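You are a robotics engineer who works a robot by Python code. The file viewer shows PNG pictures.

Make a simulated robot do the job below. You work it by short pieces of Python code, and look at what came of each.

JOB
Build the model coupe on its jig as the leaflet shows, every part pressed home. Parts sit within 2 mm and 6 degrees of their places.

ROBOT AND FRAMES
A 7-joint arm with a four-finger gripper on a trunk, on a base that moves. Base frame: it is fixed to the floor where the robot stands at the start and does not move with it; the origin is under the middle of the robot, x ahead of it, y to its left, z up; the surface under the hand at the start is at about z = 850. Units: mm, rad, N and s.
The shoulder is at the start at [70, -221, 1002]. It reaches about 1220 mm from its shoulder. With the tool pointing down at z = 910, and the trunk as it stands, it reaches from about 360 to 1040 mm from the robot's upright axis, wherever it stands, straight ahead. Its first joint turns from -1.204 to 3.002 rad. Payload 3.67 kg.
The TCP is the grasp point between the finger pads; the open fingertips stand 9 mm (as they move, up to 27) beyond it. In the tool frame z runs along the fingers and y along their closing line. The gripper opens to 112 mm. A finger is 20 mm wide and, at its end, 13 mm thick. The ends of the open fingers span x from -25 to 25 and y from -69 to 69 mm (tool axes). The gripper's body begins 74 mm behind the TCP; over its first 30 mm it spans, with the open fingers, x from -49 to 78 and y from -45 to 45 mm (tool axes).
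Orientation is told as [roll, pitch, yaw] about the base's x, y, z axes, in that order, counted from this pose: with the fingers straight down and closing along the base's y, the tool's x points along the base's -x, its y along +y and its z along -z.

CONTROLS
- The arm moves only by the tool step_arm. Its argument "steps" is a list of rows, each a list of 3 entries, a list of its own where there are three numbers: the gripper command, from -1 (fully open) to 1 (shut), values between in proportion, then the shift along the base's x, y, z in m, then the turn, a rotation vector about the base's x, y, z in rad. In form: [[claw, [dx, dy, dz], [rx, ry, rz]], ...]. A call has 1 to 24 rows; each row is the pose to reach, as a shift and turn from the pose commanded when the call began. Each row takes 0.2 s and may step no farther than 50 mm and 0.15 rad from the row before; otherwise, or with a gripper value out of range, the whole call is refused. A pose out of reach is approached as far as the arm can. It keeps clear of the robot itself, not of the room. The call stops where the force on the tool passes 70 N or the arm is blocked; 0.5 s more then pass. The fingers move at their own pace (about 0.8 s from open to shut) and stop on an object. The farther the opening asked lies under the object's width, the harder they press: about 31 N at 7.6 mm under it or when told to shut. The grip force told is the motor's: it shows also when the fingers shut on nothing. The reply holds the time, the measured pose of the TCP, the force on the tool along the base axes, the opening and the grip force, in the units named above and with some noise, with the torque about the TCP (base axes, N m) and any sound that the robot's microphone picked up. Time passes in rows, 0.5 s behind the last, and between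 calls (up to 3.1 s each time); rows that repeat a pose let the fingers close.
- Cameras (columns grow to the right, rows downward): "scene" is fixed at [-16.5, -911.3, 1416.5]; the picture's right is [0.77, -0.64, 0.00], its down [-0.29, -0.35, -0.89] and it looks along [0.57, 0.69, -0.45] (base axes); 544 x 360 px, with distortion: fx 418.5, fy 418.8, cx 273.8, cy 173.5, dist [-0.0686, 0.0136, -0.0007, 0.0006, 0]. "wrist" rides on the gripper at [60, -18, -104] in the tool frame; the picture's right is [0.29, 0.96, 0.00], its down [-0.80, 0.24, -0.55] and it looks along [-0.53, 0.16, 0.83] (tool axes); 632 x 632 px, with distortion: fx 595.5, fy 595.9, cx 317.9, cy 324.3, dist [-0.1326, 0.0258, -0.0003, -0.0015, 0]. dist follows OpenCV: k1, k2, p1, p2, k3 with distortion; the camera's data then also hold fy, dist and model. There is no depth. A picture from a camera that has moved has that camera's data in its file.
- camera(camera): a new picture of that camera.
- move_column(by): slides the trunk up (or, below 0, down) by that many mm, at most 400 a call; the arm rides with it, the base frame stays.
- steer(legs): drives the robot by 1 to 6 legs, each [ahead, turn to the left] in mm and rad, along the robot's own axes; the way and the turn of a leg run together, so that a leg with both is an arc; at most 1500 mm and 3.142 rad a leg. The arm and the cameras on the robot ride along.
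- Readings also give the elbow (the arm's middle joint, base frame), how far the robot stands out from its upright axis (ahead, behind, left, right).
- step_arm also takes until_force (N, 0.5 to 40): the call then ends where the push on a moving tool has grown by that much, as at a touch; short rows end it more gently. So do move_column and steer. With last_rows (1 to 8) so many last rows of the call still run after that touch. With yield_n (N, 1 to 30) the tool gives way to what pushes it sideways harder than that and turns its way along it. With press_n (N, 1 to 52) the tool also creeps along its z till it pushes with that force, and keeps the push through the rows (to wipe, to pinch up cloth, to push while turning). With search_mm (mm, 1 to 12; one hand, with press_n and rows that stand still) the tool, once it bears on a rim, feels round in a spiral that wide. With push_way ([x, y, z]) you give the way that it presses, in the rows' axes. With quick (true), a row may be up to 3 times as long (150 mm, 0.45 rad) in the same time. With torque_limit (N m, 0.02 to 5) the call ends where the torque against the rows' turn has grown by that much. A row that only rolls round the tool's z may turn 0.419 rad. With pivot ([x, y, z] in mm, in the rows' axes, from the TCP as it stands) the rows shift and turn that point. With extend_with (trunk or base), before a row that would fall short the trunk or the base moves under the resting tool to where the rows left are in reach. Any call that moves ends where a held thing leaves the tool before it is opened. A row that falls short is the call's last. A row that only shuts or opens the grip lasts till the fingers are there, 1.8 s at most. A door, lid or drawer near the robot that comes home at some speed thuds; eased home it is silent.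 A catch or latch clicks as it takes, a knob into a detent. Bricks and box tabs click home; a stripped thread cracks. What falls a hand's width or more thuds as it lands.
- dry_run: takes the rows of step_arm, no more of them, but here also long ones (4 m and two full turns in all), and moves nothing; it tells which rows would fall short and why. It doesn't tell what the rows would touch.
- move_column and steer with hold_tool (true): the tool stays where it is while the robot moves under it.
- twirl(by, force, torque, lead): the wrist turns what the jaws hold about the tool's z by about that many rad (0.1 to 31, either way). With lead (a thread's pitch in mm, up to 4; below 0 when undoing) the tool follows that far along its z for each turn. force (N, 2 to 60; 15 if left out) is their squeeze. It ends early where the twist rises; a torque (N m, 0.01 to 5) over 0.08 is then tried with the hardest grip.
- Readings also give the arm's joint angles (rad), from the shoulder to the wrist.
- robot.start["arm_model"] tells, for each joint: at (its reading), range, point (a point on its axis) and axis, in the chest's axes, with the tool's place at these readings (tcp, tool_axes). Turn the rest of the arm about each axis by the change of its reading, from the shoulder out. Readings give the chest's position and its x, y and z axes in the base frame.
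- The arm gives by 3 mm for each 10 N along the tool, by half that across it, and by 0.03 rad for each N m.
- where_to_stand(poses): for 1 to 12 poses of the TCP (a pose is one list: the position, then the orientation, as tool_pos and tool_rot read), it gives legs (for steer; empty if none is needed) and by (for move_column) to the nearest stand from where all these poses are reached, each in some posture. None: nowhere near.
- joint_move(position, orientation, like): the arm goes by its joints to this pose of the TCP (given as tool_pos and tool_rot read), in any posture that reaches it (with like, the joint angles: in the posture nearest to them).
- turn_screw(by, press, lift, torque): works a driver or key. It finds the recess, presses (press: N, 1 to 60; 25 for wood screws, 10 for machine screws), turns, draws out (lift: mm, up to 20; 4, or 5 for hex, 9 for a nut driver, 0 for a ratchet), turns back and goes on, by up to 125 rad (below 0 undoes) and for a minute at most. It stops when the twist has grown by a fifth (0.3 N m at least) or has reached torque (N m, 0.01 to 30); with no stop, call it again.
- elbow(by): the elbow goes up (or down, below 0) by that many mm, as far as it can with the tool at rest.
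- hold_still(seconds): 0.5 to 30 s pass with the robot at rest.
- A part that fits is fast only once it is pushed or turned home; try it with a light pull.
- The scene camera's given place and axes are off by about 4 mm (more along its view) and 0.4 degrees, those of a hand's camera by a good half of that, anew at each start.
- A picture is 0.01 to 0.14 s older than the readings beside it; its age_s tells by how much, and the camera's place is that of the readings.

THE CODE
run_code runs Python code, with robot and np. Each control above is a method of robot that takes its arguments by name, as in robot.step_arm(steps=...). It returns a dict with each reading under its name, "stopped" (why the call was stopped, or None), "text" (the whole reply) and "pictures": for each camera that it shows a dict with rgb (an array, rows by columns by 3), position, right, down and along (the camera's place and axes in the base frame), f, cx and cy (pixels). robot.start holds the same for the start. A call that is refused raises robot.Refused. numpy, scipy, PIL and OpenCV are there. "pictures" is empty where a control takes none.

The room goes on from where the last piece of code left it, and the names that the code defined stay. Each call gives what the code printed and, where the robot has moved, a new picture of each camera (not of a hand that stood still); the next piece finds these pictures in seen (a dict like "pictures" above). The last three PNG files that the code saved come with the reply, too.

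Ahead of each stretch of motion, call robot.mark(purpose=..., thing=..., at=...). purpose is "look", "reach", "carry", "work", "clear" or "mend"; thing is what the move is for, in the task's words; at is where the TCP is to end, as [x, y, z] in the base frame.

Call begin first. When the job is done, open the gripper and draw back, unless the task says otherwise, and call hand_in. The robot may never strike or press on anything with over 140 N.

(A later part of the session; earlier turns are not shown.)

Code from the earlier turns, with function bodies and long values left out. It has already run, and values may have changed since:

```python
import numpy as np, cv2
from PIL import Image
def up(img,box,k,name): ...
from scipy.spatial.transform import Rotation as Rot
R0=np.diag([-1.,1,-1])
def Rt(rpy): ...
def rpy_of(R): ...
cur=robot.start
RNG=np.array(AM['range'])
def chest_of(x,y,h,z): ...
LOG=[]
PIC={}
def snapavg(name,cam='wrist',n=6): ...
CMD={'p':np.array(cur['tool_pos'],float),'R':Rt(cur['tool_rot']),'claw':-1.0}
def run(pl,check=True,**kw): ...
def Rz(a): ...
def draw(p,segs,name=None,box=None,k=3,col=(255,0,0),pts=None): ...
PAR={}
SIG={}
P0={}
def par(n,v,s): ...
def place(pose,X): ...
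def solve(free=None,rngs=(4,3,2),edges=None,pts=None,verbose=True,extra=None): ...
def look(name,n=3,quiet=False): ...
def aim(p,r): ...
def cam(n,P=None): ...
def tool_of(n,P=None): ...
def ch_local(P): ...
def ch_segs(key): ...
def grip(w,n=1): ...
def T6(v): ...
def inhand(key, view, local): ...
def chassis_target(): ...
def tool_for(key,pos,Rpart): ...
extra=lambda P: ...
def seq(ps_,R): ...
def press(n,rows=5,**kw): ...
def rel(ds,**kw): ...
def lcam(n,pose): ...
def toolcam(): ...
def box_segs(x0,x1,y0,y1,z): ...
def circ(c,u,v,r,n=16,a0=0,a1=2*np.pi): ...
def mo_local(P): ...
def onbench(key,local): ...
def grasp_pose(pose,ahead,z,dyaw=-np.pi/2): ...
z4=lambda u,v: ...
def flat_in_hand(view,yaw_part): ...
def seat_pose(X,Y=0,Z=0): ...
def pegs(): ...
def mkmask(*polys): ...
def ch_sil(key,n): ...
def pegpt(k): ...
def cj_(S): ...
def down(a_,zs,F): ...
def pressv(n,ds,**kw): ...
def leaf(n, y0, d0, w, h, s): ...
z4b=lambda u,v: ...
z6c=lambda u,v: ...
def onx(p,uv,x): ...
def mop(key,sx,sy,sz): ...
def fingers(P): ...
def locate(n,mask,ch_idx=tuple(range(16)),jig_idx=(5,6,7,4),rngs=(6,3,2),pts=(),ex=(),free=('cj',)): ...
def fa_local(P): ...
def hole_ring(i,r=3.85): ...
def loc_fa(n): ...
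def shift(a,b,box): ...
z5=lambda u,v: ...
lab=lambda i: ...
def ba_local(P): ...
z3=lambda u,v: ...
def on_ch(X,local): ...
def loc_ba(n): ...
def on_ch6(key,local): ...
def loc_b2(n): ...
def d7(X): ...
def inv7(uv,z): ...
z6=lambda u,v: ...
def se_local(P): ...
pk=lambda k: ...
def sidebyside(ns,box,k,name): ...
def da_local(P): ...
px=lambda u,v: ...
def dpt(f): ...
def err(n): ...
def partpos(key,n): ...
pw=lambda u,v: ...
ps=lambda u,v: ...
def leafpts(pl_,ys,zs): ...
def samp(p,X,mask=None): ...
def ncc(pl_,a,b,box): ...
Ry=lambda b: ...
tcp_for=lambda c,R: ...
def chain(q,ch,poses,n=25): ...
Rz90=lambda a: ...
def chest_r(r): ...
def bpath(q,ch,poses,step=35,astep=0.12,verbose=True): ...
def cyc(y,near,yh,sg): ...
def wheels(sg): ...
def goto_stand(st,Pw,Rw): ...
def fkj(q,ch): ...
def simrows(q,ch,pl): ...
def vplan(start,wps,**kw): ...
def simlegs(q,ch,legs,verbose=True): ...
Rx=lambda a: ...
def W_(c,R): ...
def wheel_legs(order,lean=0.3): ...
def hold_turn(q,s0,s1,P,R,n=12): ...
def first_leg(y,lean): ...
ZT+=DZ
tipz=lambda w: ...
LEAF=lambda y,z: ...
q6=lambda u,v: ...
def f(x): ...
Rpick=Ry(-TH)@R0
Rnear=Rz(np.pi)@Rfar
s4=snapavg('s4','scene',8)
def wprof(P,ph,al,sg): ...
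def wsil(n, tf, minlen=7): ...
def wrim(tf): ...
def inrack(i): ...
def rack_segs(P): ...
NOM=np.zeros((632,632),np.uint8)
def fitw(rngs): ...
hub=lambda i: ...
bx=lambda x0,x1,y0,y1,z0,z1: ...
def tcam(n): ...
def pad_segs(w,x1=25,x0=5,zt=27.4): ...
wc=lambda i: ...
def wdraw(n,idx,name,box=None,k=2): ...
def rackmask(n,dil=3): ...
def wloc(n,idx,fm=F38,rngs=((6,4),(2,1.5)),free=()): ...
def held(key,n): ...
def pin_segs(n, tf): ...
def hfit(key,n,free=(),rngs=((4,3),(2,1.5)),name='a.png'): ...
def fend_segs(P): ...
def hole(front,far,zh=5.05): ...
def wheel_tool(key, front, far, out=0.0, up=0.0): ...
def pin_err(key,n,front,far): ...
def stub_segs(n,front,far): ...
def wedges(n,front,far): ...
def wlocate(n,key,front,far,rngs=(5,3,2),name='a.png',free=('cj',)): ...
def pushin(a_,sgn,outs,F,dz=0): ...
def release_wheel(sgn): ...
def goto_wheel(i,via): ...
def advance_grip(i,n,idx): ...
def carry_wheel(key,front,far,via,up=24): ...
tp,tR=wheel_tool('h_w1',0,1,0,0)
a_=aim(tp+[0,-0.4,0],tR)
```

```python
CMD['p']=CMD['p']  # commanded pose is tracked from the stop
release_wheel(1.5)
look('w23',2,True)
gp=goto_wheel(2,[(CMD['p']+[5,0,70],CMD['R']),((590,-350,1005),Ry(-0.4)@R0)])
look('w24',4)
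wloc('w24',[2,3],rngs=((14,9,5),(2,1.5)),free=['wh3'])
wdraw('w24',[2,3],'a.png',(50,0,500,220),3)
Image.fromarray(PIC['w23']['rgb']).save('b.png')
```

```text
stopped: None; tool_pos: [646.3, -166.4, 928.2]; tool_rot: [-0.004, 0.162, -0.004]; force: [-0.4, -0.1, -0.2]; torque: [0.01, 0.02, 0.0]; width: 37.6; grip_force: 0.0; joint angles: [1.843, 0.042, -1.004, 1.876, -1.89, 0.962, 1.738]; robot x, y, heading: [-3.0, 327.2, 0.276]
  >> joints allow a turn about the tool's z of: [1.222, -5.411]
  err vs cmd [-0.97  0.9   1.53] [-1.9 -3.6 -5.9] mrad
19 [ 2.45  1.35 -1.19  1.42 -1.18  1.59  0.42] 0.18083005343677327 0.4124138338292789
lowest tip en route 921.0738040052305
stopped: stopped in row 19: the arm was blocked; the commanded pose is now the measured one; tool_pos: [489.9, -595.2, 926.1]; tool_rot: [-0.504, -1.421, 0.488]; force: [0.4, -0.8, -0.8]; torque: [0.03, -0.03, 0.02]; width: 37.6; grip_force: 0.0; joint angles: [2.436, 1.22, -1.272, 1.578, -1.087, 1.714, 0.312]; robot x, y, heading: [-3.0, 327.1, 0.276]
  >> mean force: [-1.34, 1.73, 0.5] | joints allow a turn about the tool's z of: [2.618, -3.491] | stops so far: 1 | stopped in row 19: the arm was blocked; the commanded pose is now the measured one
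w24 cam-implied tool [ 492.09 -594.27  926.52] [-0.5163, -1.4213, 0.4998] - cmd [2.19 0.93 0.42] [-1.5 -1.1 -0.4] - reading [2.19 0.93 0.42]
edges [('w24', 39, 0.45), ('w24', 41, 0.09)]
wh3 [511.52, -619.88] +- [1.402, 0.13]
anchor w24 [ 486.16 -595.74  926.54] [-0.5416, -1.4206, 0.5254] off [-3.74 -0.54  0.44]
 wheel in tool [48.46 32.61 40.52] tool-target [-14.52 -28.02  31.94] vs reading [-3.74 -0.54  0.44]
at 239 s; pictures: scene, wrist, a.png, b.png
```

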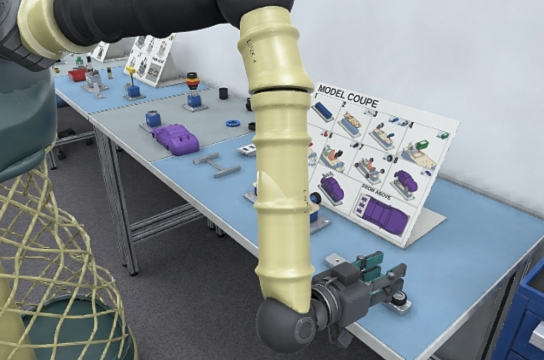

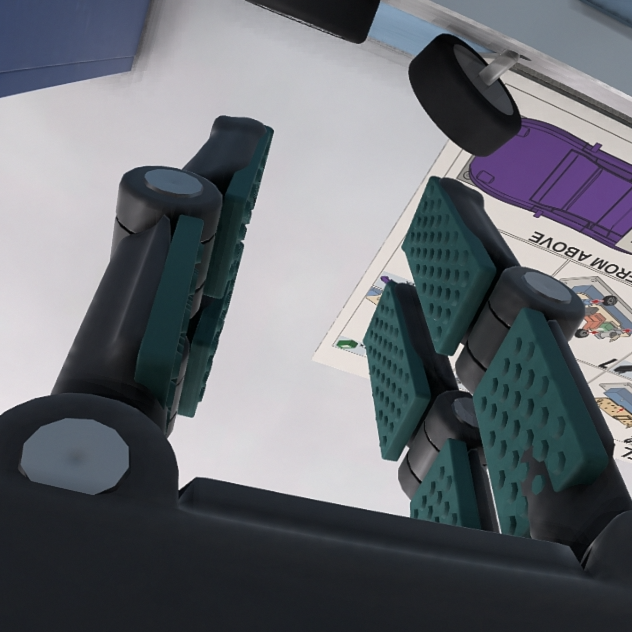

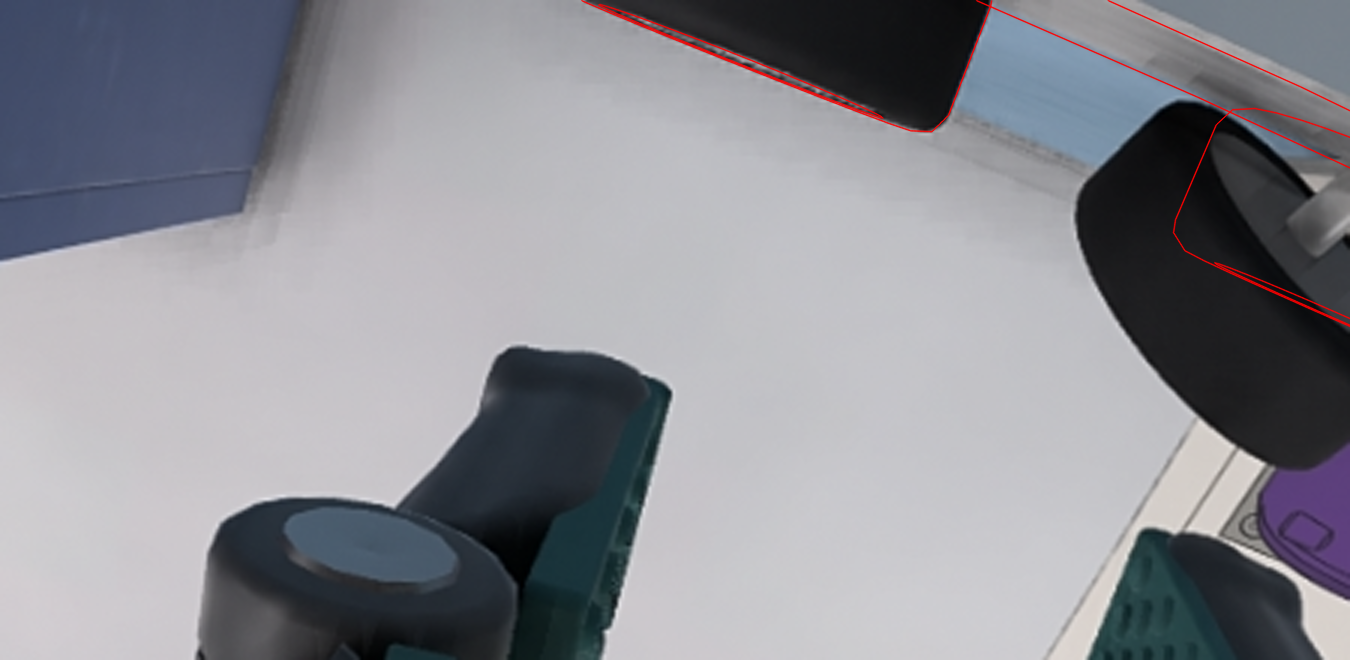

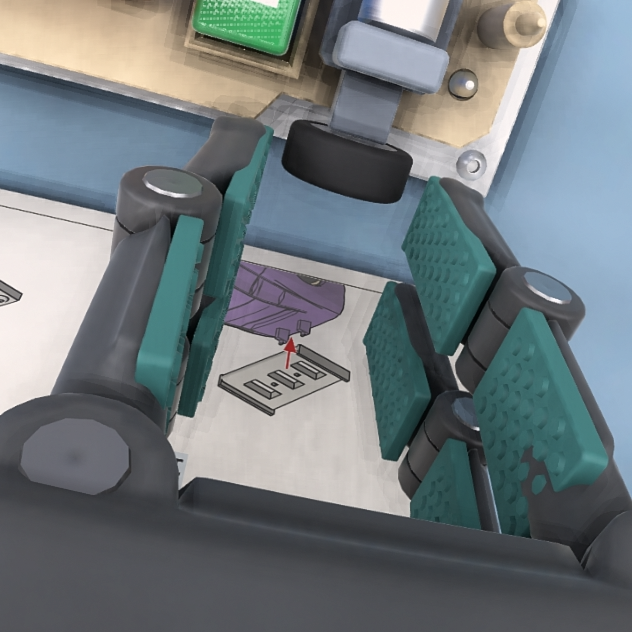

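```python
print(cur['text'])
PAR['wh3'][:]=P0['wh3'];PAR['e_w24'][:]=0
look('w25',6)
s5=snapavg('s5','scene',10);up(s5['rgb'],(300,230,440,340),8,'b.png')
Image.fromarray(cv2.resize(PIC['w25']['rgb'][0:200,230:632],None,fx=4,fy=4,interpolation=cv2.INTER_CUBIC)).save('a.png')
print(np.abs(PIC['w25']['rgb'].astype(int)-PIC['w24']['rgb'].astype(int))[20:170,400:540].max())
```

```text
time: 238.9
tool_pos: [489.9, -595.2, 926.1]
tool_rot: [-0.504, -1.421, 0.488]
force: [0.4, -0.8, -0.8]
mean force: [-1.34, 1.73, 0.5]
torque: [0.03, -0.03, 0.02]
width: 37.6
grip_force: 0.0
joint angles: [2.436, 1.22, -1.272, 1.578, -1.087, 1.714, 0.312]
elbow: [364.5, -317.2, 1408.2]
joints allow a turn about the tool's z of: [2.618, -3.491]
trunk travel left (down, up): [-751.0, 89.0]
robot x, y, heading: [-3.0, 327.1, 0.276]
stands out: [280.0, 280.0, 302.0, 1063.0]
chest position: [16.0, 267.2, 1307.1]
chest axes: [[0.9612, 0.2757, -0.0002], [-0.2753, 0.9601, 0.0498], [0.014, -0.0478, 0.9988]]
stops so far: 1
stopped in row 19: the arm was blocked; the commanded pose is now the measured one
w25 cam-implied tool [ 492.09 -594.27  926.52] [-0.5163, -1.4213, 0.4998] - cmd [2.19 0.93 0.42] [-1.5 -1.1 -0.4] - reading [2.19 0.93 0.42]
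pos spread [0. 0. 0.]
8
at 239 s; pictures: b.png, a.png
```

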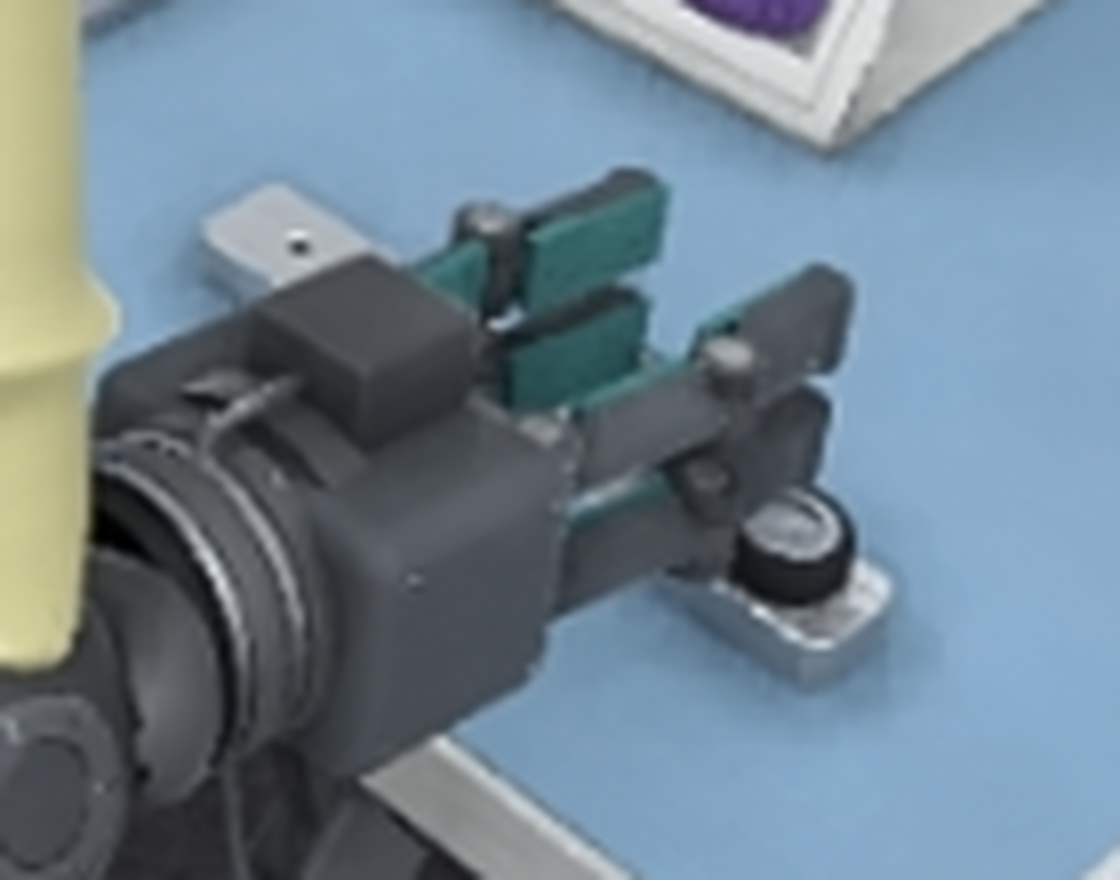

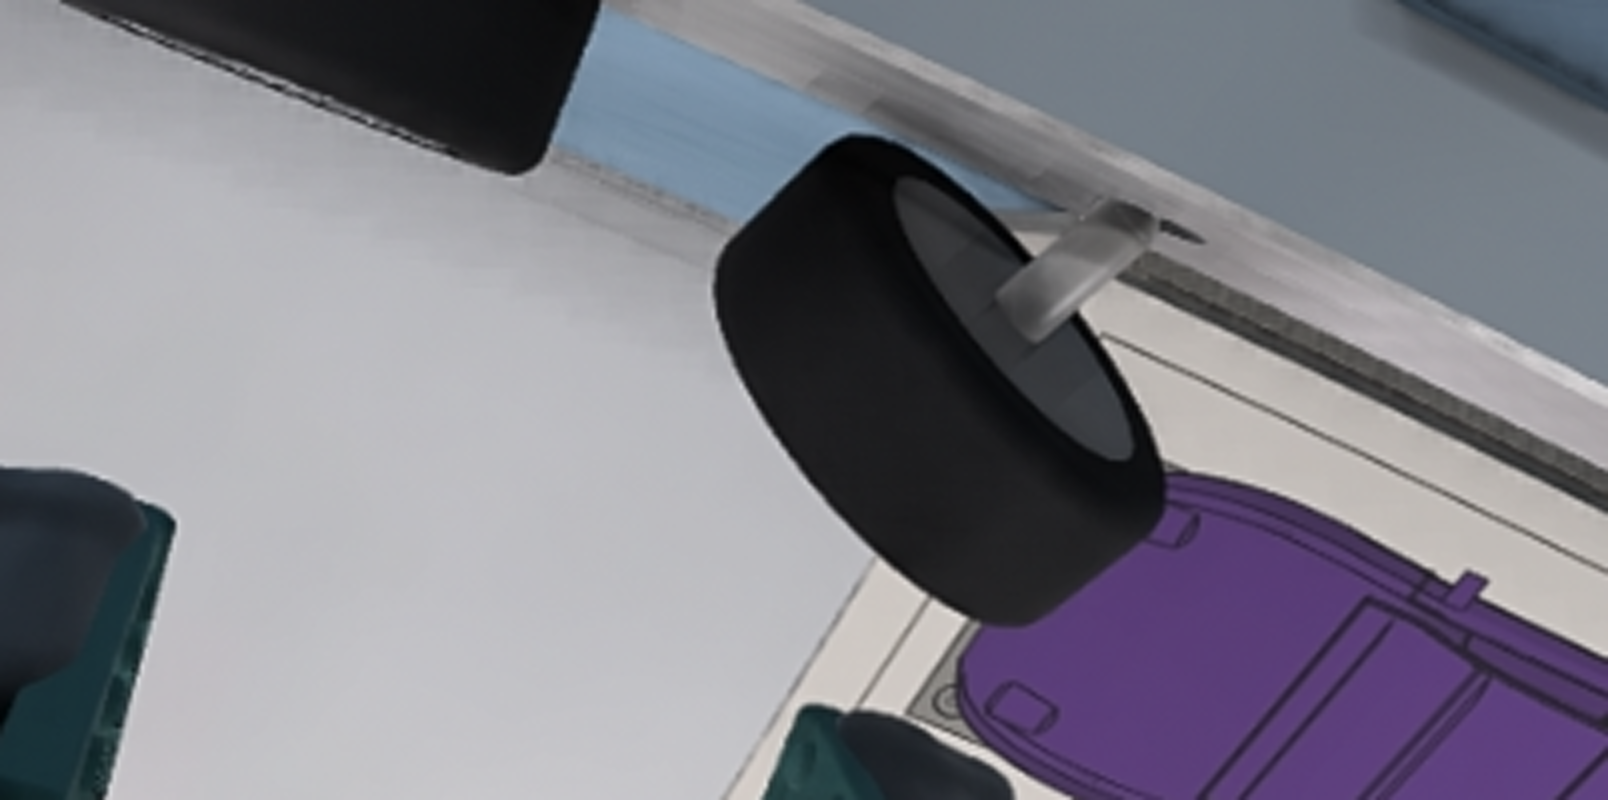

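```python
for r in LOG[-42:]:
    if 'chest position' in r: print(r['time'],r['chest position'],r['chest axes'][2],r['stands out'],np.round(r['tool_pos']).tolist())
a=np.hstack([cv2.resize(p['rgb'][:, :300],None,fx=2.5,fy=2.5,interpolation=cv2.INTER_CUBIC) for p in (s4,s5)]);Image.fromarray(a).save('a.png')
```

```text
152.0 [1.2, 326.6, 1304.2] [0.0015, -0.0024, 1.0] [280.0, 280.0, 300.0, 847.0] [582.0, -239.0, 926.0]
153.1 [-1.4, 328.7, 1303.8] [-0.0004, 0.0, 1.0] [280.0, 280.0, 300.0, 846.0] [580.0, -238.0, 923.0]
154.0 [-0.5, 326.6, 1302.8] [0.0015, -0.0024, 1.0] [280.0, 280.0, 300.0, 847.0] [582.0, -240.0, 924.0]
156.4 [2.2, 324.4, 1302.7] [0.0022, -0.0037, 1.0] [280.0, 280.0, 300.0, 851.0] [582.0, -242.0, 965.0]
163.5 [-0.3, 330.0, 1302.9] [0.0002, -0.0001, 1.0] [863.0, 280.0, 300.0, 305.0] [694.0, 726.0, 923.0]
165.5 [-2.5, 329.7, 1301.4] [0.0, 0.0001, 1.0] [861.0, 280.0, 300.0, 305.0] [693.0, 725.0, 880.0]
165.9 [-2.0, 329.5, 1301.4] [0.0004, -0.0001, 1.0] [862.0, 280.0, 300.0, 305.0] [696.0, 722.0, 880.0]
166.5 [-2.2, 329.6, 1301.4] [0.0003, 0.0, 1.0] [861.0, 280.0, 300.0, 305.0] [695.0, 722.0, 879.0]
174.8 [0.7, 327.2, 1303.7] [0.0017, -0.0026, 1.0] [280.0, 280.0, 300.0, 849.0] [580.0, -246.0, 961.0]
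177.1 [-1.2, 328.7, 1303.1] [0.0002, -0.0003, 1.0] [280.0, 280.0, 300.0, 857.0] [582.0, -253.0, 927.0]
178.3 [-3.4, 329.9, 1301.9] [-0.0004, 0.0003, 1.0] [280.0, 280.0, 300.0, 855.0] [581.0, -252.0, 922.0]
179.2 [-0.9, 329.6, 1302.5] [0.0005, -0.0006, 1.0] [280.0, 280.0, 300.0, 856.0] [582.0, -252.0, 924.0]
182.6 [-2.7, 331.8, 1304.2] [-0.0005, 0.0012, 1.0] [280.0, 280.0, 300.0, 844.0] [576.0, -246.0, 1011.0]
184.5 [-0.8, 329.2, 1303.7] [0.0003, 0.0001, 1.0] [280.0, 280.0, 300.0, 845.0] [415.0, -373.0, 1010.0]
190.0 [1.8, 317.5, 1304.1] [0.0028, -0.0091, 1.0] [429.0, 280.0, 300.0, 940.0] [468.0, -471.0, 939.0]
192.7 [8.0, 296.4, 1304.9] [0.0077, -0.0262, 0.9996] [310.0, 280.0, 301.0, 939.0] [489.0, -467.0, 902.0]
193.8 [8.1, 300.0, 1304.5] [0.0069, -0.0238, 0.9997] [304.0, 280.0, 301.0, 944.0] [500.0, -468.0, 893.0]
194.4 [8.0, 300.5, 1303.0] [0.0066, -0.0226, 0.9997] [303.0, 280.0, 301.0, 939.0] [500.0, -467.0, 892.0]
196.4 [8.0, 300.7, 1303.5] [0.0066, -0.0225, 0.9997] [318.0, 280.0, 301.0, 940.0] [502.0, -467.0, 920.0]
198.5 [3.6, 308.6, 1305.0] [0.0047, -0.0158, 0.9999] [511.0, 280.0, 300.0, 793.0] [523.0, -307.0, 966.0]
202.0 [-0.8, 329.5, 1302.8] [0.0004, -0.0006, 1.0] [643.0, 280.0, 300.0, 854.0] [656.0, -300.0, 942.0]
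203.5 [-0.8, 329.6, 1302.8] [0.0004, -0.0005, 1.0] [643.0, 280.0, 300.0, 857.0] [656.0, -301.0, 920.0]
205.6 [-0.5, 329.3, 1302.9] [0.0006, -0.0008, 1.0] [644.0, 280.0, 300.0, 853.0] [644.0, -299.0, 919.0]
206.3 [-0.1, 329.2, 1302.6] [0.0013, -0.0009, 1.0] [645.0, 280.0, 300.0, 853.0] [644.0, -299.0, 920.0]
207.2 [-0.3, 328.6, 1302.7] [0.0004, -0.0005, 1.0] [644.0, 280.0, 300.0, 854.0] [647.0, -300.0, 919.0]
208.0 [-0.1, 328.5, 1302.7] [0.0006, -0.0006, 1.0] [644.0, 280.0, 300.0, 855.0] [654.0, -299.0, 920.0]
209.2 [-0.8, 328.9, 1303.2] [0.0008, -0.0007, 1.0] [644.0, 280.0, 300.0, 854.0] [644.0, -301.0, 920.0]
210.0 [2.3, 328.3, 1304.4] [0.0019, -0.001, 1.0] [645.0, 280.0, 300.0, 853.0] [643.0, -300.0, 920.0]
211.1 [-1.3, 329.4, 1305.8] [0.0006, -0.0003, 1.0] [644.0, 280.0, 300.0, 854.0] [645.0, -301.0, 919.0]
211.8 [-1.3, 329.3, 1305.7] [0.0005, -0.0005, 1.0] [644.0, 280.0, 300.0, 854.0] [645.0, -301.0, 919.0]
212.7 [-1.4, 329.1, 1305.7] [0.0004, -0.0006, 1.0] [644.0, 280.0, 300.0, 854.0] [644.0, -300.0, 920.0]
213.9 [-1.6, 329.5, 1305.8] [0.0002, -0.0003, 1.0] [644.0, 280.0, 300.0, 853.0] [645.0, -300.0, 929.0]
219.0 [13.6, 279.2, 1307.7] [0.0112, -0.0386, 0.9992] [280.0, 280.0, 301.0, 986.0] [484.0, -516.0, 902.0]
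220.9 [12.0, 286.6, 1308.9] [0.0096, -0.0328, 0.9994] [288.0, 280.0, 301.0, 994.0] [502.0, -519.0, 894.0]
222.0 [10.7, 288.4, 1306.1] [0.0094, -0.0322, 0.9994] [287.0, 280.0, 301.0, 991.0] [500.0, -517.0, 893.0]
222.8 [10.6, 288.6, 1306.1] [0.0093, -0.0321, 0.9994] [286.0, 280.0, 301.0, 988.0] [501.0, -517.0, 894.0]
228.1 [-0.2, 329.1, 1302.9] [0.0003, -0.0005, 1.0] [652.0, 280.0, 300.0, 725.0] [656.0, -166.0, 945.0]
229.7 [0.0, 329.2, 1302.9] [0.0004, -0.0005, 1.0] [655.0, 280.0, 300.0, 724.0] [658.0, -165.0, 919.0]
232.3 [0.3, 329.3, 1302.9] [0.0007, -0.0004, 1.0] [656.0, 280.0, 300.0, 722.0] [644.0, -166.0, 920.0]
233.3 [-0.4, 329.4, 1302.9] [0.0001, -0.0003, 1.0] [655.0, 280.0, 300.0, 723.0] [645.0, -167.0, 920.0]
234.3 [-0.3, 329.4, 1302.9] [0.0002, -0.0002, 1.0] [655.0, 280.0, 300.0, 723.0] [646.0, -166.0, 928.0]
238.9 [16.0, 267.2, 1307.1] [0.014, -0.0478, 0.9988] [280.0, 280.0, 302.0, 1063.0] [490.0, -595.0, 926.0]
at 239 s; pictures: a.png
```

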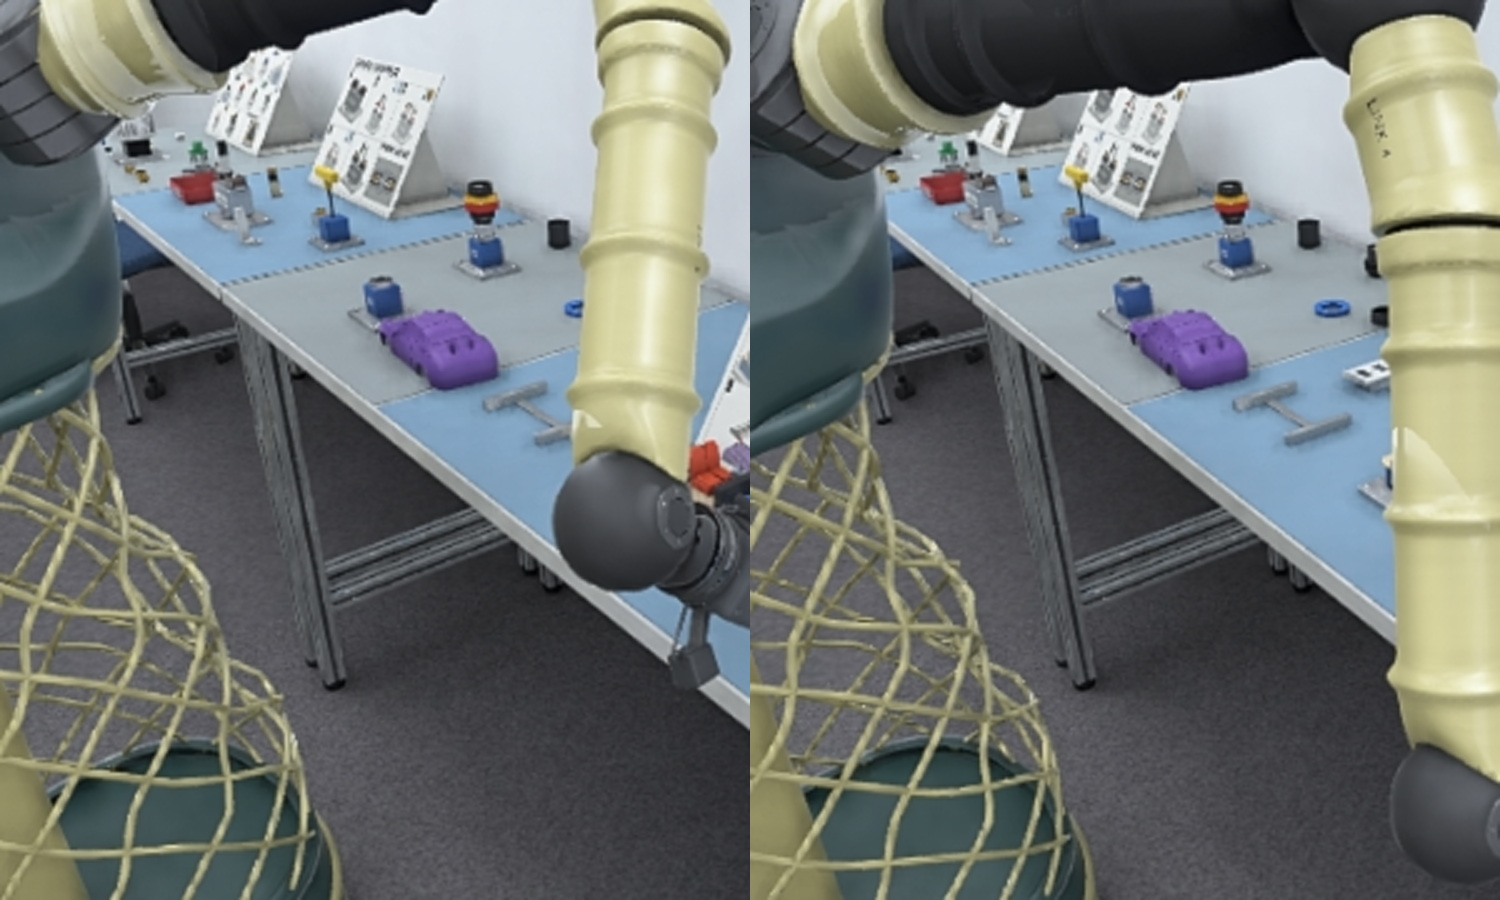

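```python
def moment(q,ch,base):
    P,R,Pp,J=fkj(np.array(q,float),ch);c=0.3*Pp[1]+0.35*Pp[3]+0.25*Pp[5]+0.1*P
    d=Rz(base[2]).T@(c-[base[0],base[1],0]);return d[:2]
seen_=set()
for r in LOG:
    if 'chest position' not in r: continue
    b=r['robot x, y, heading'];m=moment(r['joint angles'],chest_r(r),b);t=Rz(b[2]).T@np.array(r['chest axes'][2]);k=tuple(np.round(m/25))
    if k in seen_: continue
    seen_.add(k);print(r['time'],np.round(m),np.round(t[:2],4).tolist(),r['chest position'][2])
```

```text
4.2 [ 284. -310.] [0.0, -0.0003] 1300.4
5.9 [ 283. -316.] [-0.0, -0.0007] 1300.5
19.3 [ 291. -355.] [0.0002, -0.0003] 1301.2
23.8 [ 316. -386.] [0.0003, -0.0002] 1300.7
29.7 [ 224. -539.] [0.0002, -0.0008] 1301.6
45.5 [ 248. -494.] [0.0001, -0.0011] 1301.8
49.0 [ 427. -411.] [0.0004, -0.0006] 1303.2
52.0 [ 470. -370.] [0.0005, -0.0008] 1300.8
69.6 [ 296. -410.] [0.0001, -0.0008] 1302.9
73.8 [ 457. -108.] [-0.0, -0.0002] 1302.2
75.3 [ 456. -121.] [0.0002, -0.0001] 1302.2
84.2 [ 144. -592.] [0.0001, -0.0036] 1304.2
98.8 [ 379. -396.] [0.0001, -0.0008] 1302.6
100.6 [ 394. -406.] [0.0002, -0.0007] 1302.6
105.5 [ 188. -530.] [0.0, -0.0009] 1302.6
110.5 [ 186. -539.] [-0.0002, 0.0002] 1301.9
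111.3 [ 188. -538.] [0.0001, -0.0009] 1302.7
135.7 [ 557. -114.] [0.0002, -0.0001] 1303.2
149.1 [ 161. -558.] [0.0002, -0.0044] 1305.2
150.9 [ 161. -564.] [0.0002, -0.0056] 1302.8
163.5 [486. -92.] [0.0001, -0.0002] 1302.9
165.5 [488. -91.] [0.0001, 0.0001] 1301.4
190.0 [ 181. -603.] [0.0002, -0.0095] 1304.1
192.7 [ 140. -635.] [0.0003, -0.0273] 1304.9
198.5 [ 245. -525.] [0.0002, -0.0165] 1305.0
202.0 [ 390. -473.] [0.0002, -0.0007] 1302.8
205.6 [ 387. -473.] [0.0004, -0.0009] 1302.9
219.0 [ 118. -668.] [0.0003, -0.0402] 1307.7
238.9 [ 109. -702.] [0.0004, -0.0498] 1307.1
at 239 s; pictures: none, as the robot has not moved
```

```python
def rack_top(P):
    w,L=P['racks'];A=lambda *a:np.array(a,float)
    return place(P['rack'],[(A(w,-L+8,0.2),A(w,L-8,0.2)),(A(-w,-L+8,-.7),A(-w,L-8,-.7)),(A(-w,-L+8,ZT-P['rack'][2]),A(-w,L-8,ZT-P['rack'][2]))])
par('tw',[520,-578,878,0.58,0],[5,5,3,0.2,0.2])
def free_w(key): return lambda P,X: P[key][:3]+np.asarray(X)@Rot.from_rotvec([P[key][3],P[key][4],0]).as_matrix().T
pz=lambda u,v:np.array([(u+.5)/4-.5+230,(v+.5)/4-.5])
tf=free_w('tw')
def rest(P):
    a=Rot.from_rotvec([P['tw'][3],P['tw'][4],0]).as_matrix()[:,2];s=np.hypot(a[0],a[1]);z=P['tw'][2];zr=P['wz'][0]-6
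    return np.array([z-(13.45*s+4*a[2]+1.95)-zr,z-min(16*a[2]+1.1*s,99)-zr])/[0.15,0.5]
pt=[('w25',lambda P:[tf(P,np.array([0,0,-6.]))],pz(1013,320),1.),('w25',lambda P:[tf(P,np.array([0,0,-16.]))],pz(1137,212),1.),('w25',lambda P:[[520.43,-567.72,864.9]],pz(1168,229),0.7)]
E3=[('w25',wsil('w25',inrack(3)),None,NOM,1.0)]
solve(free=['e_w25'],rngs=(10,6,3),edges=E3+[('w25',rack_top,[1],NOM)],pts=pt[2:])
solve(free=['tw'],rngs=(2,),edges=[],pts=pt[:2],extra=rest)
PINM2=mkmask([(478,68),(505,45),(525,55),(505,82),(490,88)])
for rg in ((8,5),(4,3),(2,1.5)):
    E=[('w25',wsil('w25',tf),None,PINM2,1.0),('w25',pin_segs('w25',tf),[0,1],NOM,1.0),('w25',pin_segs('w25',tf),list(range(3,25)),PINM2,0),('w25',wsil('w25',inrack(3)),None,NOM,1.0),('w25',rack_top,[1],NOM)]
    solve(free=['tw','e_w25'],rngs=rg,edges=E,pts=pt[2:],extra=rest,verbose=rg[0]==2)
print(np.round(PAR['tw'],3).tolist(),rest(PAR),PAR['e_w25'],'tip',tf(PAR,np.array([0,0,-16.])),'axis',tf(PAR,np.array([0,0,1.]))-PAR['tw'][:3])
draw(cam('w25'),[s for e in E for s in e[1](PAR)]+list(rack_top(PAR)),'a.png',(230,0,632,200),4,pts=[[520.43,-567.72,864.9]])
```

```text
edges [('w25', 40, 0.13), ('w25', 60, 0.22)]
pts 3.1
edges []
pts 0.57
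tw [515.66, -577.11, 878.01, 0.55, -0.29] +- [3.729, 1.086, 0.174, 0.023, 0.054]
edges [('w25', 76, 0.48), ('w25', 13, 0.44), ('w25', 10, 0.69), ('w25', 41, 0.14), ('w25', 60, 0.26)]
pts 3.23
tw [526.2, -573.64, 877.46, 0.52, -0.3] +- [0.385, 0.076, 0.039, 0.002, 0.003]
[526.199, -573.638, 877.465, 0.525, -0.299] [-2.25 -2.51] [0.64 0.18 1.3  0.97 0.06 0.51] tip [ 530.69 -565.74  864.29] axis [-0.28 -0.49  0.82]
at 239 s; pictures: a.png
```

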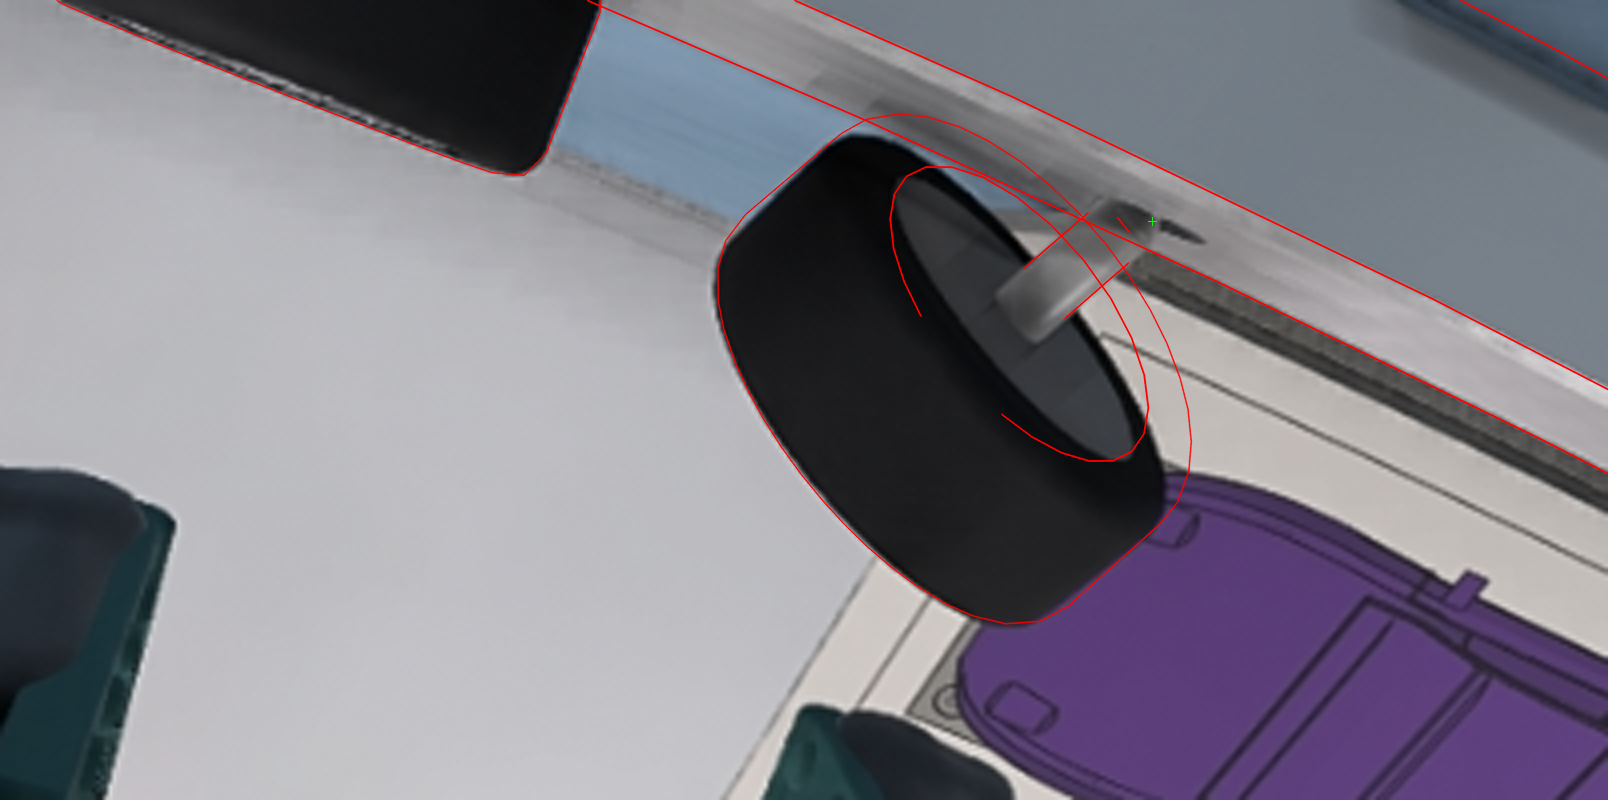

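```python
par('tw',[523,-577,878,0.57,0.12],[5,5,3,0.2,0.05])
solve(free=['tw'],rngs=(2,),edges=[],pts=pt[:2],extra=rest);SIG['tw'][4]=0.3
for rg in ((8,5),(4,3),(2,1.5)):
    E=[('w25',wsil('w25',tf),None,PINM2,1.0),('w25',pin_segs('w25',tf),[0,1],NOM,1.0),('w25',pin_segs('w25',tf),list(range(3,25)),PINM2,0),('w25',wsil('w25',inrack(3)),None,NOM,1.0),('w25',rack_top,[1],NOM)]
    solve(free=['tw','e_w25'],rngs=rg,edges=E,pts=[],extra=lambda P:rest(P)[:1],verbose=rg[0]==2)
print(np.round(PAR['tw'],3).tolist(),rest(PAR),PAR['e_w25'],'tip',tf(PAR,np.array([0,0,-16.])),'axis',tf(PAR,np.array([0,0,1.]))-PAR['tw'][:3])
draw(cam('w25'),[s for e in E for s in e[1](PAR)]+list(rack_top(PAR)),'a.png',(230,0,632,200),4,pts=[[520.43,-567.72,864.9]])
```

```text
edges []
pts 1.73
tw [528.01, -574.73, 877.67, 0.57, 0.08] +- [2.95, 1.017, 0.162, 0.019, 0.049]
edges [('w25', 58, 0.23), ('w25', 11, 0.26), ('w25', 20, 0.36), ('w25', 41, 0.06), ('w25', 61, 0.1)]
tw [527.22, -573.49, 878.12, 0.48, -0.06] +- [0.42, 0.077, 0.044, 0.002, 0.002]
[527.218, -573.49, 878.121, 0.482, -0.062] [ 9.5  -2.92] [ 0.53  0.48  0.89  0.39 -0.82  0.5 ] tip [ 528.18 -566.07  863.98] axis [-0.06 -0.46  0.88]
at 239 s; pictures: a.png
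```

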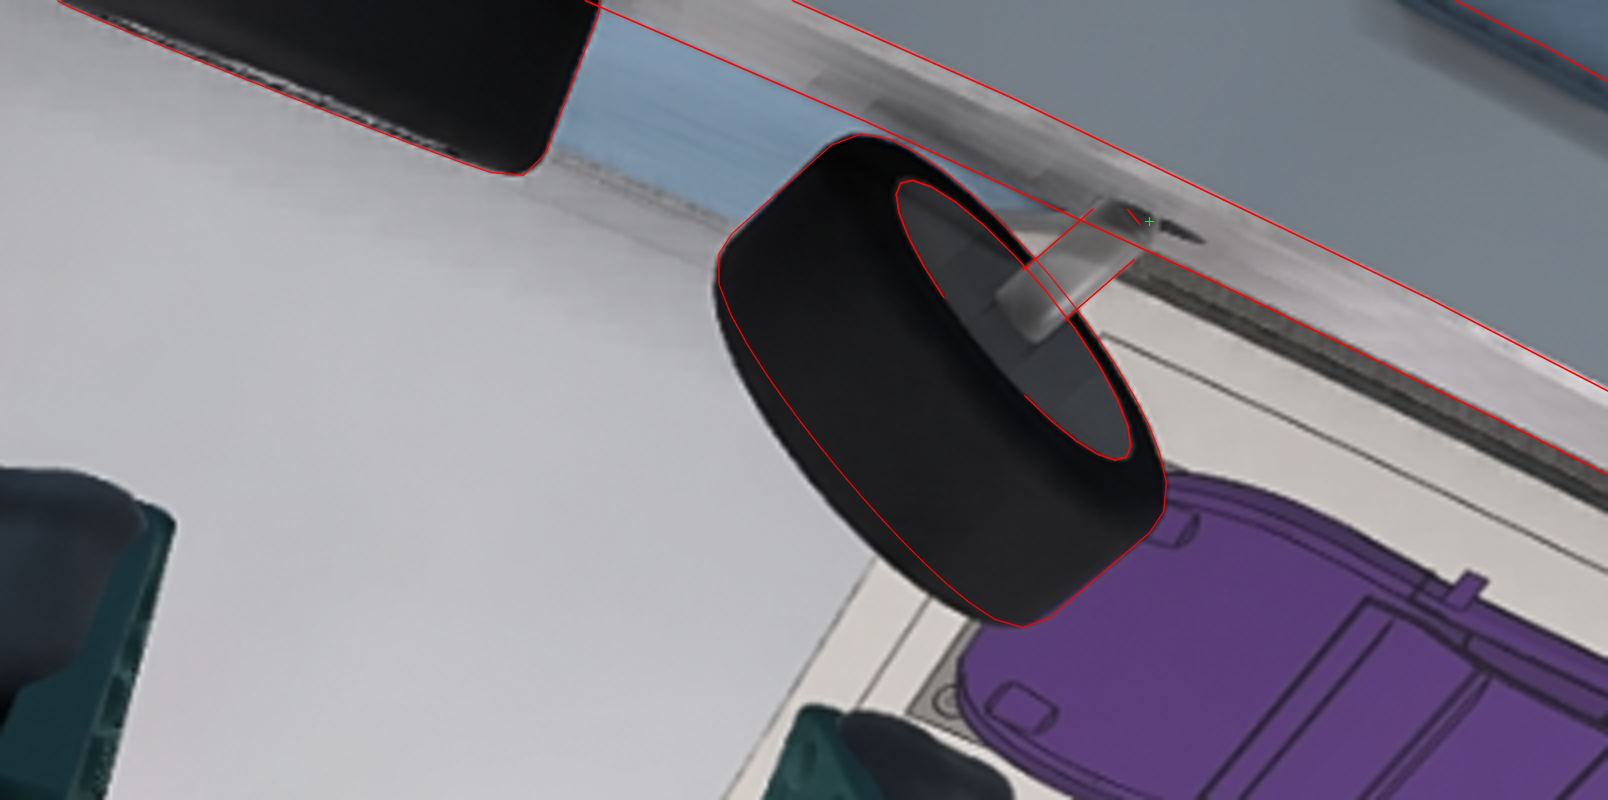

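```python
par('tw',[526,-574,878,0.48,0.45],[5,5,3,0.2,0.2])
for rg in ((8,5),(4,3),(2,1.5)):
    E=[('w25',wsil('w25',tf),None,PINM2,1.0),('w25',pin_segs('w25',tf),[0,1],NOM,1.0),('w25',pin_segs('w25',tf),list(range(3,25)),PINM2,0),('w25',wsil('w25',inrack(3)),None,NOM,1.0),('w25',rack_top,[1],NOM)]
    solve(free=['tw','e_w25'],rngs=rg,edges=E,pts=[],extra=lambda P:rest(P)[:1]/3,verbose=rg[0]==2)
print(np.round(PAR['tw'],3).tolist(),rest(PAR),PAR['e_w25'],'tip',tf(PAR,np.array([0,0,-16.])),'axis',tf(PAR,np.array([0,0,1.]))-PAR['tw'][:3])
draw(cam('w25'),[s for e in E for s in e[1](PAR)]+list(rack_top(PAR)),'a.png',(230,0,632,200),4,pts=[[520.43,-567.72,864.9]])
print(tool_of('w25')[0]-PIC['w25']['reading'][0])
```

```text
edges [('w25', 87, 0.05), ('w25', 14, 0.1), ('w25', 21, 0.18), ('w25', 40, 0.05), ('w25', 62, 0.05)]
tw [526.96, -573.28, 877.81, 0.35, 0.41] +- [0.408, 0.065, 0.043, 0.002, 0.002]
[526.964, -573.276, 877.806, 0.347, 0.408] [ 4.22 -2.88] [ 0.47  0.75  0.34  0.4  -0.19 -0.79] tip [ 520.75 -567.99  864.04] axis [ 0.39 -0.33  0.86]
[0.48 1.   0.74]
at 239 s; pictures: a.png
```

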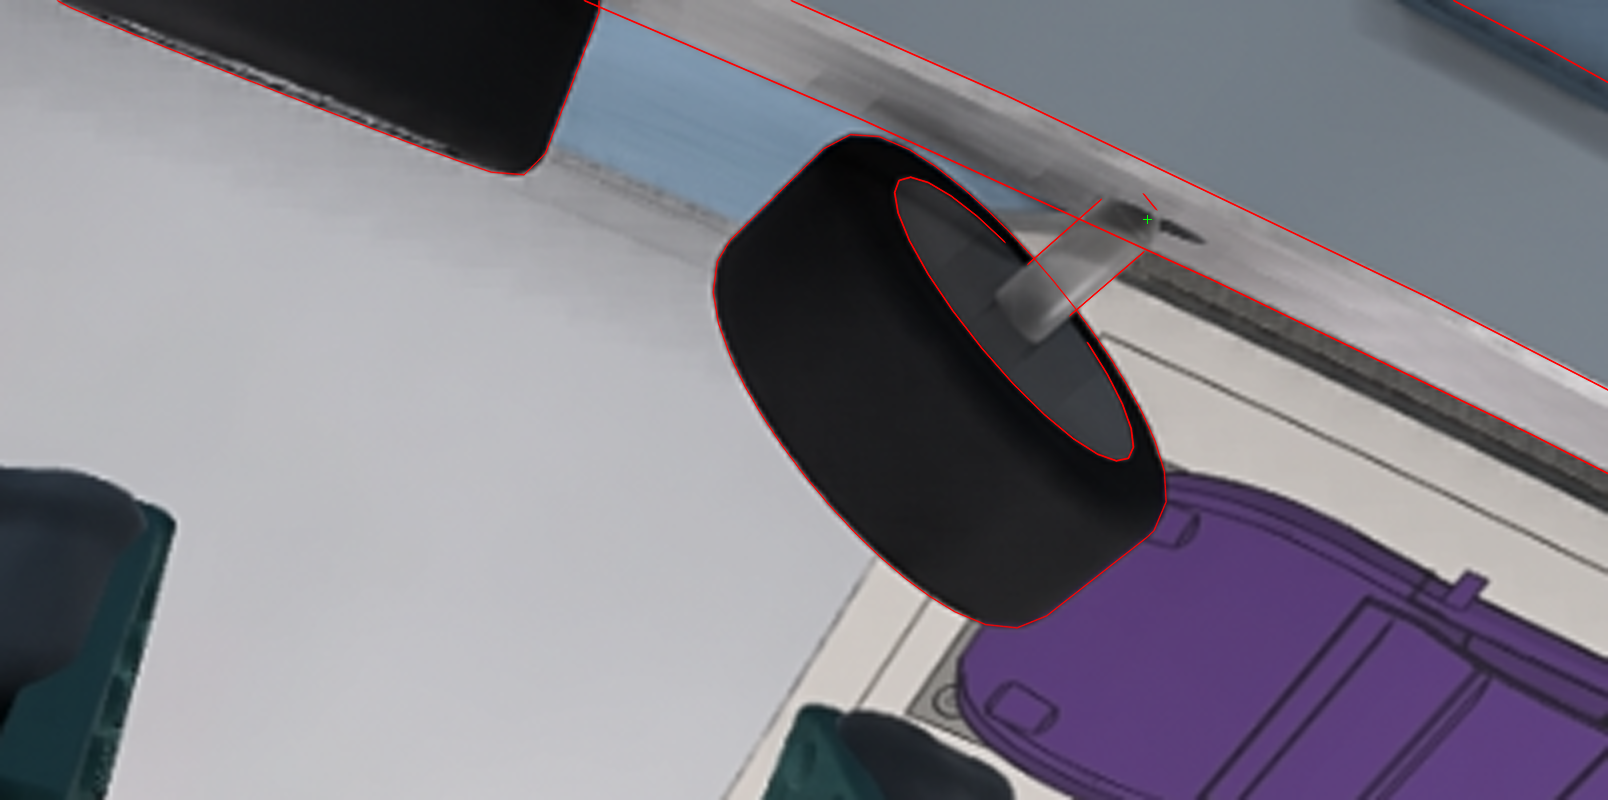

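```python
def tilted_grasp():
    a=Rot.from_rotvec([PAR['tw'][3],PAR['tw'][4],0]).as_matrix()[:,2];yw=np.arctan2(a[1],a[0]);tl=np.arccos(a[2])
    R=Rz(yw)@Ry(tl)@Rpick;return tcp_for(PAR['tw'][:3],R),R
tg,tgR=tilted_grasp();print(tg,np.round(rpy_of(tgR),3))
back=lambda d,up=0:(tg-tgR[:,2]*d+[0,0,up],tgR)
qn=np.array(cur['joint angles']);base_now=(-1,330,0.276,1302)
def simlegs2(q,st,legs,verbose=True):
    ch=chest_of(*st);w=dict(marg=9,step=0,err=0,s6=9,lat=0,fwd=0)
    for nm,wps in legs:
        P,R,_,_=fkj(np.array(q,float),ch);pl=vplan((P,R),wps,blend=60);Q,E=simrows(q,ch,pl);q=Q[-1];d=np.abs(np.diff(Q,axis=0));M=np.minimum(Q-RNG[:,0],RNG[:,1]-Q)
        m=np.array([moment(x,ch,st) for x in Q])
        w=dict(marg=min(w['marg'],M.min()),step=max(w['step'],d.max()),err=max(w['err'],E.max()),s6=min(w['s6'],np.abs(Q[:,5]).min()),lat=min(w['lat'],m[:,1].min()),fwd=max(w['fwd'],m[:,0].max()))
        if verbose: print(f'{nm:6s}',len(pl),np.round(q,2).tolist(),'marg',np.round(M.min(),2),M.min(0).argmin(),'step',np.round(d.max(),2),'s6',np.round(np.abs(Q[:,5]).min(),2),'err',round(E.max(),1),'elbow',np.round(fkj(q,ch)[2][3]),'mom',np.round(m[-1]))
    return q,w
midN=lambda ya,yb,lean=0.15:(np.array([500,(ya+yb)/2,985.]),Rx(lean)@Ry(-0.75)@Rz(np.pi/2)@R0)
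def rest_legs():
    return [('pickT',[(tg,tgR)]),('nearF',[back(30,20),(np.array([500,-430,985.]),Ry(-0.45)@Rz(1.2)@R0),W_([527,-300,940],Rnear),W_([527,-300,898],Rnear)]),
      ('pick3',[W_([530,-300,950],Rnear),midN(-618,-300),W_([500,-618,905],Ry(-1.35)@R0),W_([520,-618,871],Rpick)]),
      ('nearR',[W_([520,-618,910],Rpick),midN(-618,-166),W_([527,-166,940],Rnear),W_([527,-166,898],Rnear)])]
q1_=simrows(qn,chest_of(*base_now),vplan((np.array(cur['tool_pos']),Rt(cur['tool_rot'])),[back(60,10)]))[0][-1];print(np.round(q1_,2),moment(q1_,chest_of(*base_now),base_now))
for h in (-0.1,-0.25,-0.4,-0.55):
    st=(-1,330,h,1302);qa=hold_turn(q1_,base_now,st,*back(60,10));print(h,np.round(qa,2));print(simlegs2(qa,st,rest_legs())[1])
```

```text
[ 523.23 -570.1   908.24] [-0.   -0.88 -0.7 ]
[ 2.42  0.89 -1.19  1.89 -0.68  0.89  0.6 ] [ 176.9  -596.53]
-0.1 [ 2.25  0.6  -0.7   1.88 -0.53  0.73  0.42]
pickT  2 [2.13, 0.65, -0.6, 1.72, -0.51, 0.68, 0.43] marg 0.63 3 step 0.08 s6 0.68 err 0.0 elbow [ 367. -263. 1488.] mom [ 349. -531.]
nearF  34 [1.98, 0.0, -0.82, 1.99, -1.52, 0.8, -2.01] marg 0.38 1 step 0.12 s6 0.68 err 0.0 elbow [ 528.   26. 1485.] mom [ 405. -356.]
pick3  30 [1.94, 1.13, -0.34, 1.28, -1.35, 1.3, 0.44] marg 0.38 1 step 0.12 s6 0.8 err 0.0 elbow [ 208. -391. 1347.] mom [ 272. -628.]
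nearR  30 [2.0, -0.24, -0.73, 2.18, -1.33, 0.81, -2.02] marg 0.15 1 step 0.11 s6 0.81 err 0.0 elbow [ 530.  156. 1489.] mom [ 396. -264.]
{'marg': np.float64(0.14980554944581814), 'step': np.float64(0.12184976944051384), 'err': np.float64(7.768715316548208e-07), 's6': np.float64(0.6803423963654774), 'lat': np.float64(-628.0625929957863), 'fwd': np.float64(405.0062435570543)}
-0.25 [ 2.19  0.47 -0.54  1.84 -0.48  0.68  0.4 ]
pickT  2 [2.06, 0.5, -0.47, 1.68, -0.47, 0.63, 0.42] marg 0.67 3 step 0.08 s6 0.63 err 0.0 elbow [ 343. -260. 1485.] mom [ 406. -478.]
nearF  34 [2.06, -0.06, -0.63, 1.94, -1.65, 0.65, -1.91] marg 0.32 1 step 0.11 s6 0.63 err 0.0 elbow [ 472.  -11. 1521.] mom [ 428. -313.]
pick3  30 [1.83, 0.94, -0.21, 1.26, -1.31, 1.27, 0.45] marg 0.31 1 step 0.1 s6 0.65 err 0.0 elbow [ 196. -388. 1343.] mom [ 349. -584.]
nearR  30 [2.13, -0.24, -0.5, 2.12, -1.44, 0.59, -1.97] marg 0.13 1 step 0.11 s6 0.59 err 0.0 elbow [ 474.   92. 1543.] mom [ 408. -232.]
{'marg': np.float64(0.13496273113680884), 'step': np.float64(0.11311422721551212), 'err': np.float64(0.011477812276967668), 's6': np.float64(0.594595802508813), 'lat': np.float64(-584.9608684158426), 'fwd': np.float64(428.1570966941633)}
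-0.4 [ 2.14  0.33 -0.41  1.79 -0.44  0.62  0.38]
pickT  2 [2.01, 0.36, -0.35, 1.63, -0.44, 0.58, 0.41] marg 0.72 3 step 0.08 s6 0.58 err 0.0 elbow [ 317. -255. 1478.] mom [ 454. -417.]
nearF  34 [2.12, -0.09, -0.43, 1.87, -1.86, 0.51, -1.75] marg 0.28 1 step 0.1 s6 0.51 err 0.0 elbow [ 412.  -53. 1546.] mom [ 447. -271.]
pick3  30 [1.76, 0.79, -0.09, 1.21, -1.32, 1.22, 0.47] marg 0.28 1 step 0.1 s6 0.51 err 0.0 elbow [ 169. -385. 1335.] mom [ 414. -532.]
nearR  30 [2.2, -0.23, -0.28, 2.05, -1.62, 0.41, -1.85] marg 0.14 1 step 0.11 s6 0.41 err 0.0 elbow [ 417.   30. 1573.] mom [ 419. -201.]
{'marg': np.float64(0.13796581459745394), 'step': np.float64(0.1107684320477964), 'err': np.float64(0.007508848542898198), 's6': np.float64(0.4108237277098224), 'lat': np.float64(-533.9591709137073), 'fwd': np.float64(454.24136702007223)}
-0.55 [ 2.1   0.2  -0.29  1.72 -0.42  0.56  0.38]
pickT  2 [1.98, 0.21, -0.25, 1.55, -0.42, 0.51, 0.4] marg 0.6 1 step 0.09 s6 0.51 err 0.0 elbow [ 289. -247. 1469.] mom [ 492. -352.]
nearF  34 [2.14, -0.13, -0.25, 1.79, -2.12, 0.43, -1.52] marg 0.24 1 step 0.1 s6 0.43 err 0.0 elbow [ 360.  -83. 1552.] mom [ 463. -224.]
pick3  30 [1.7, 0.65, 0.04, 1.14, -1.37, 1.14, 0.5] marg 0.24 1 step 0.1 s6 0.43 err 0.0 elbow [ 134. -380. 1321.] mom [ 468. -473.]
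nearR  30 [2.23, -0.22, -0.08, 1.97, -1.94, 0.28, -1.57] marg 0.13 1 step 0.11 s6 0.28 err 0.0 elbow [ 363.  -21. 1583.] mom [ 428. -165.]
{'marg': np.float64(0.12877560340078326), 'step': np.float64(0.11412705246876553), 'err': np.float64(0.007554479981830604), 's6': np.float64(0.2784227539095128), 'lat': np.float64(-477.0405512199365), 'fwd': np.float64(492.11519395021503)}
at 239 s; pictures: none, as the robot has not moved
```

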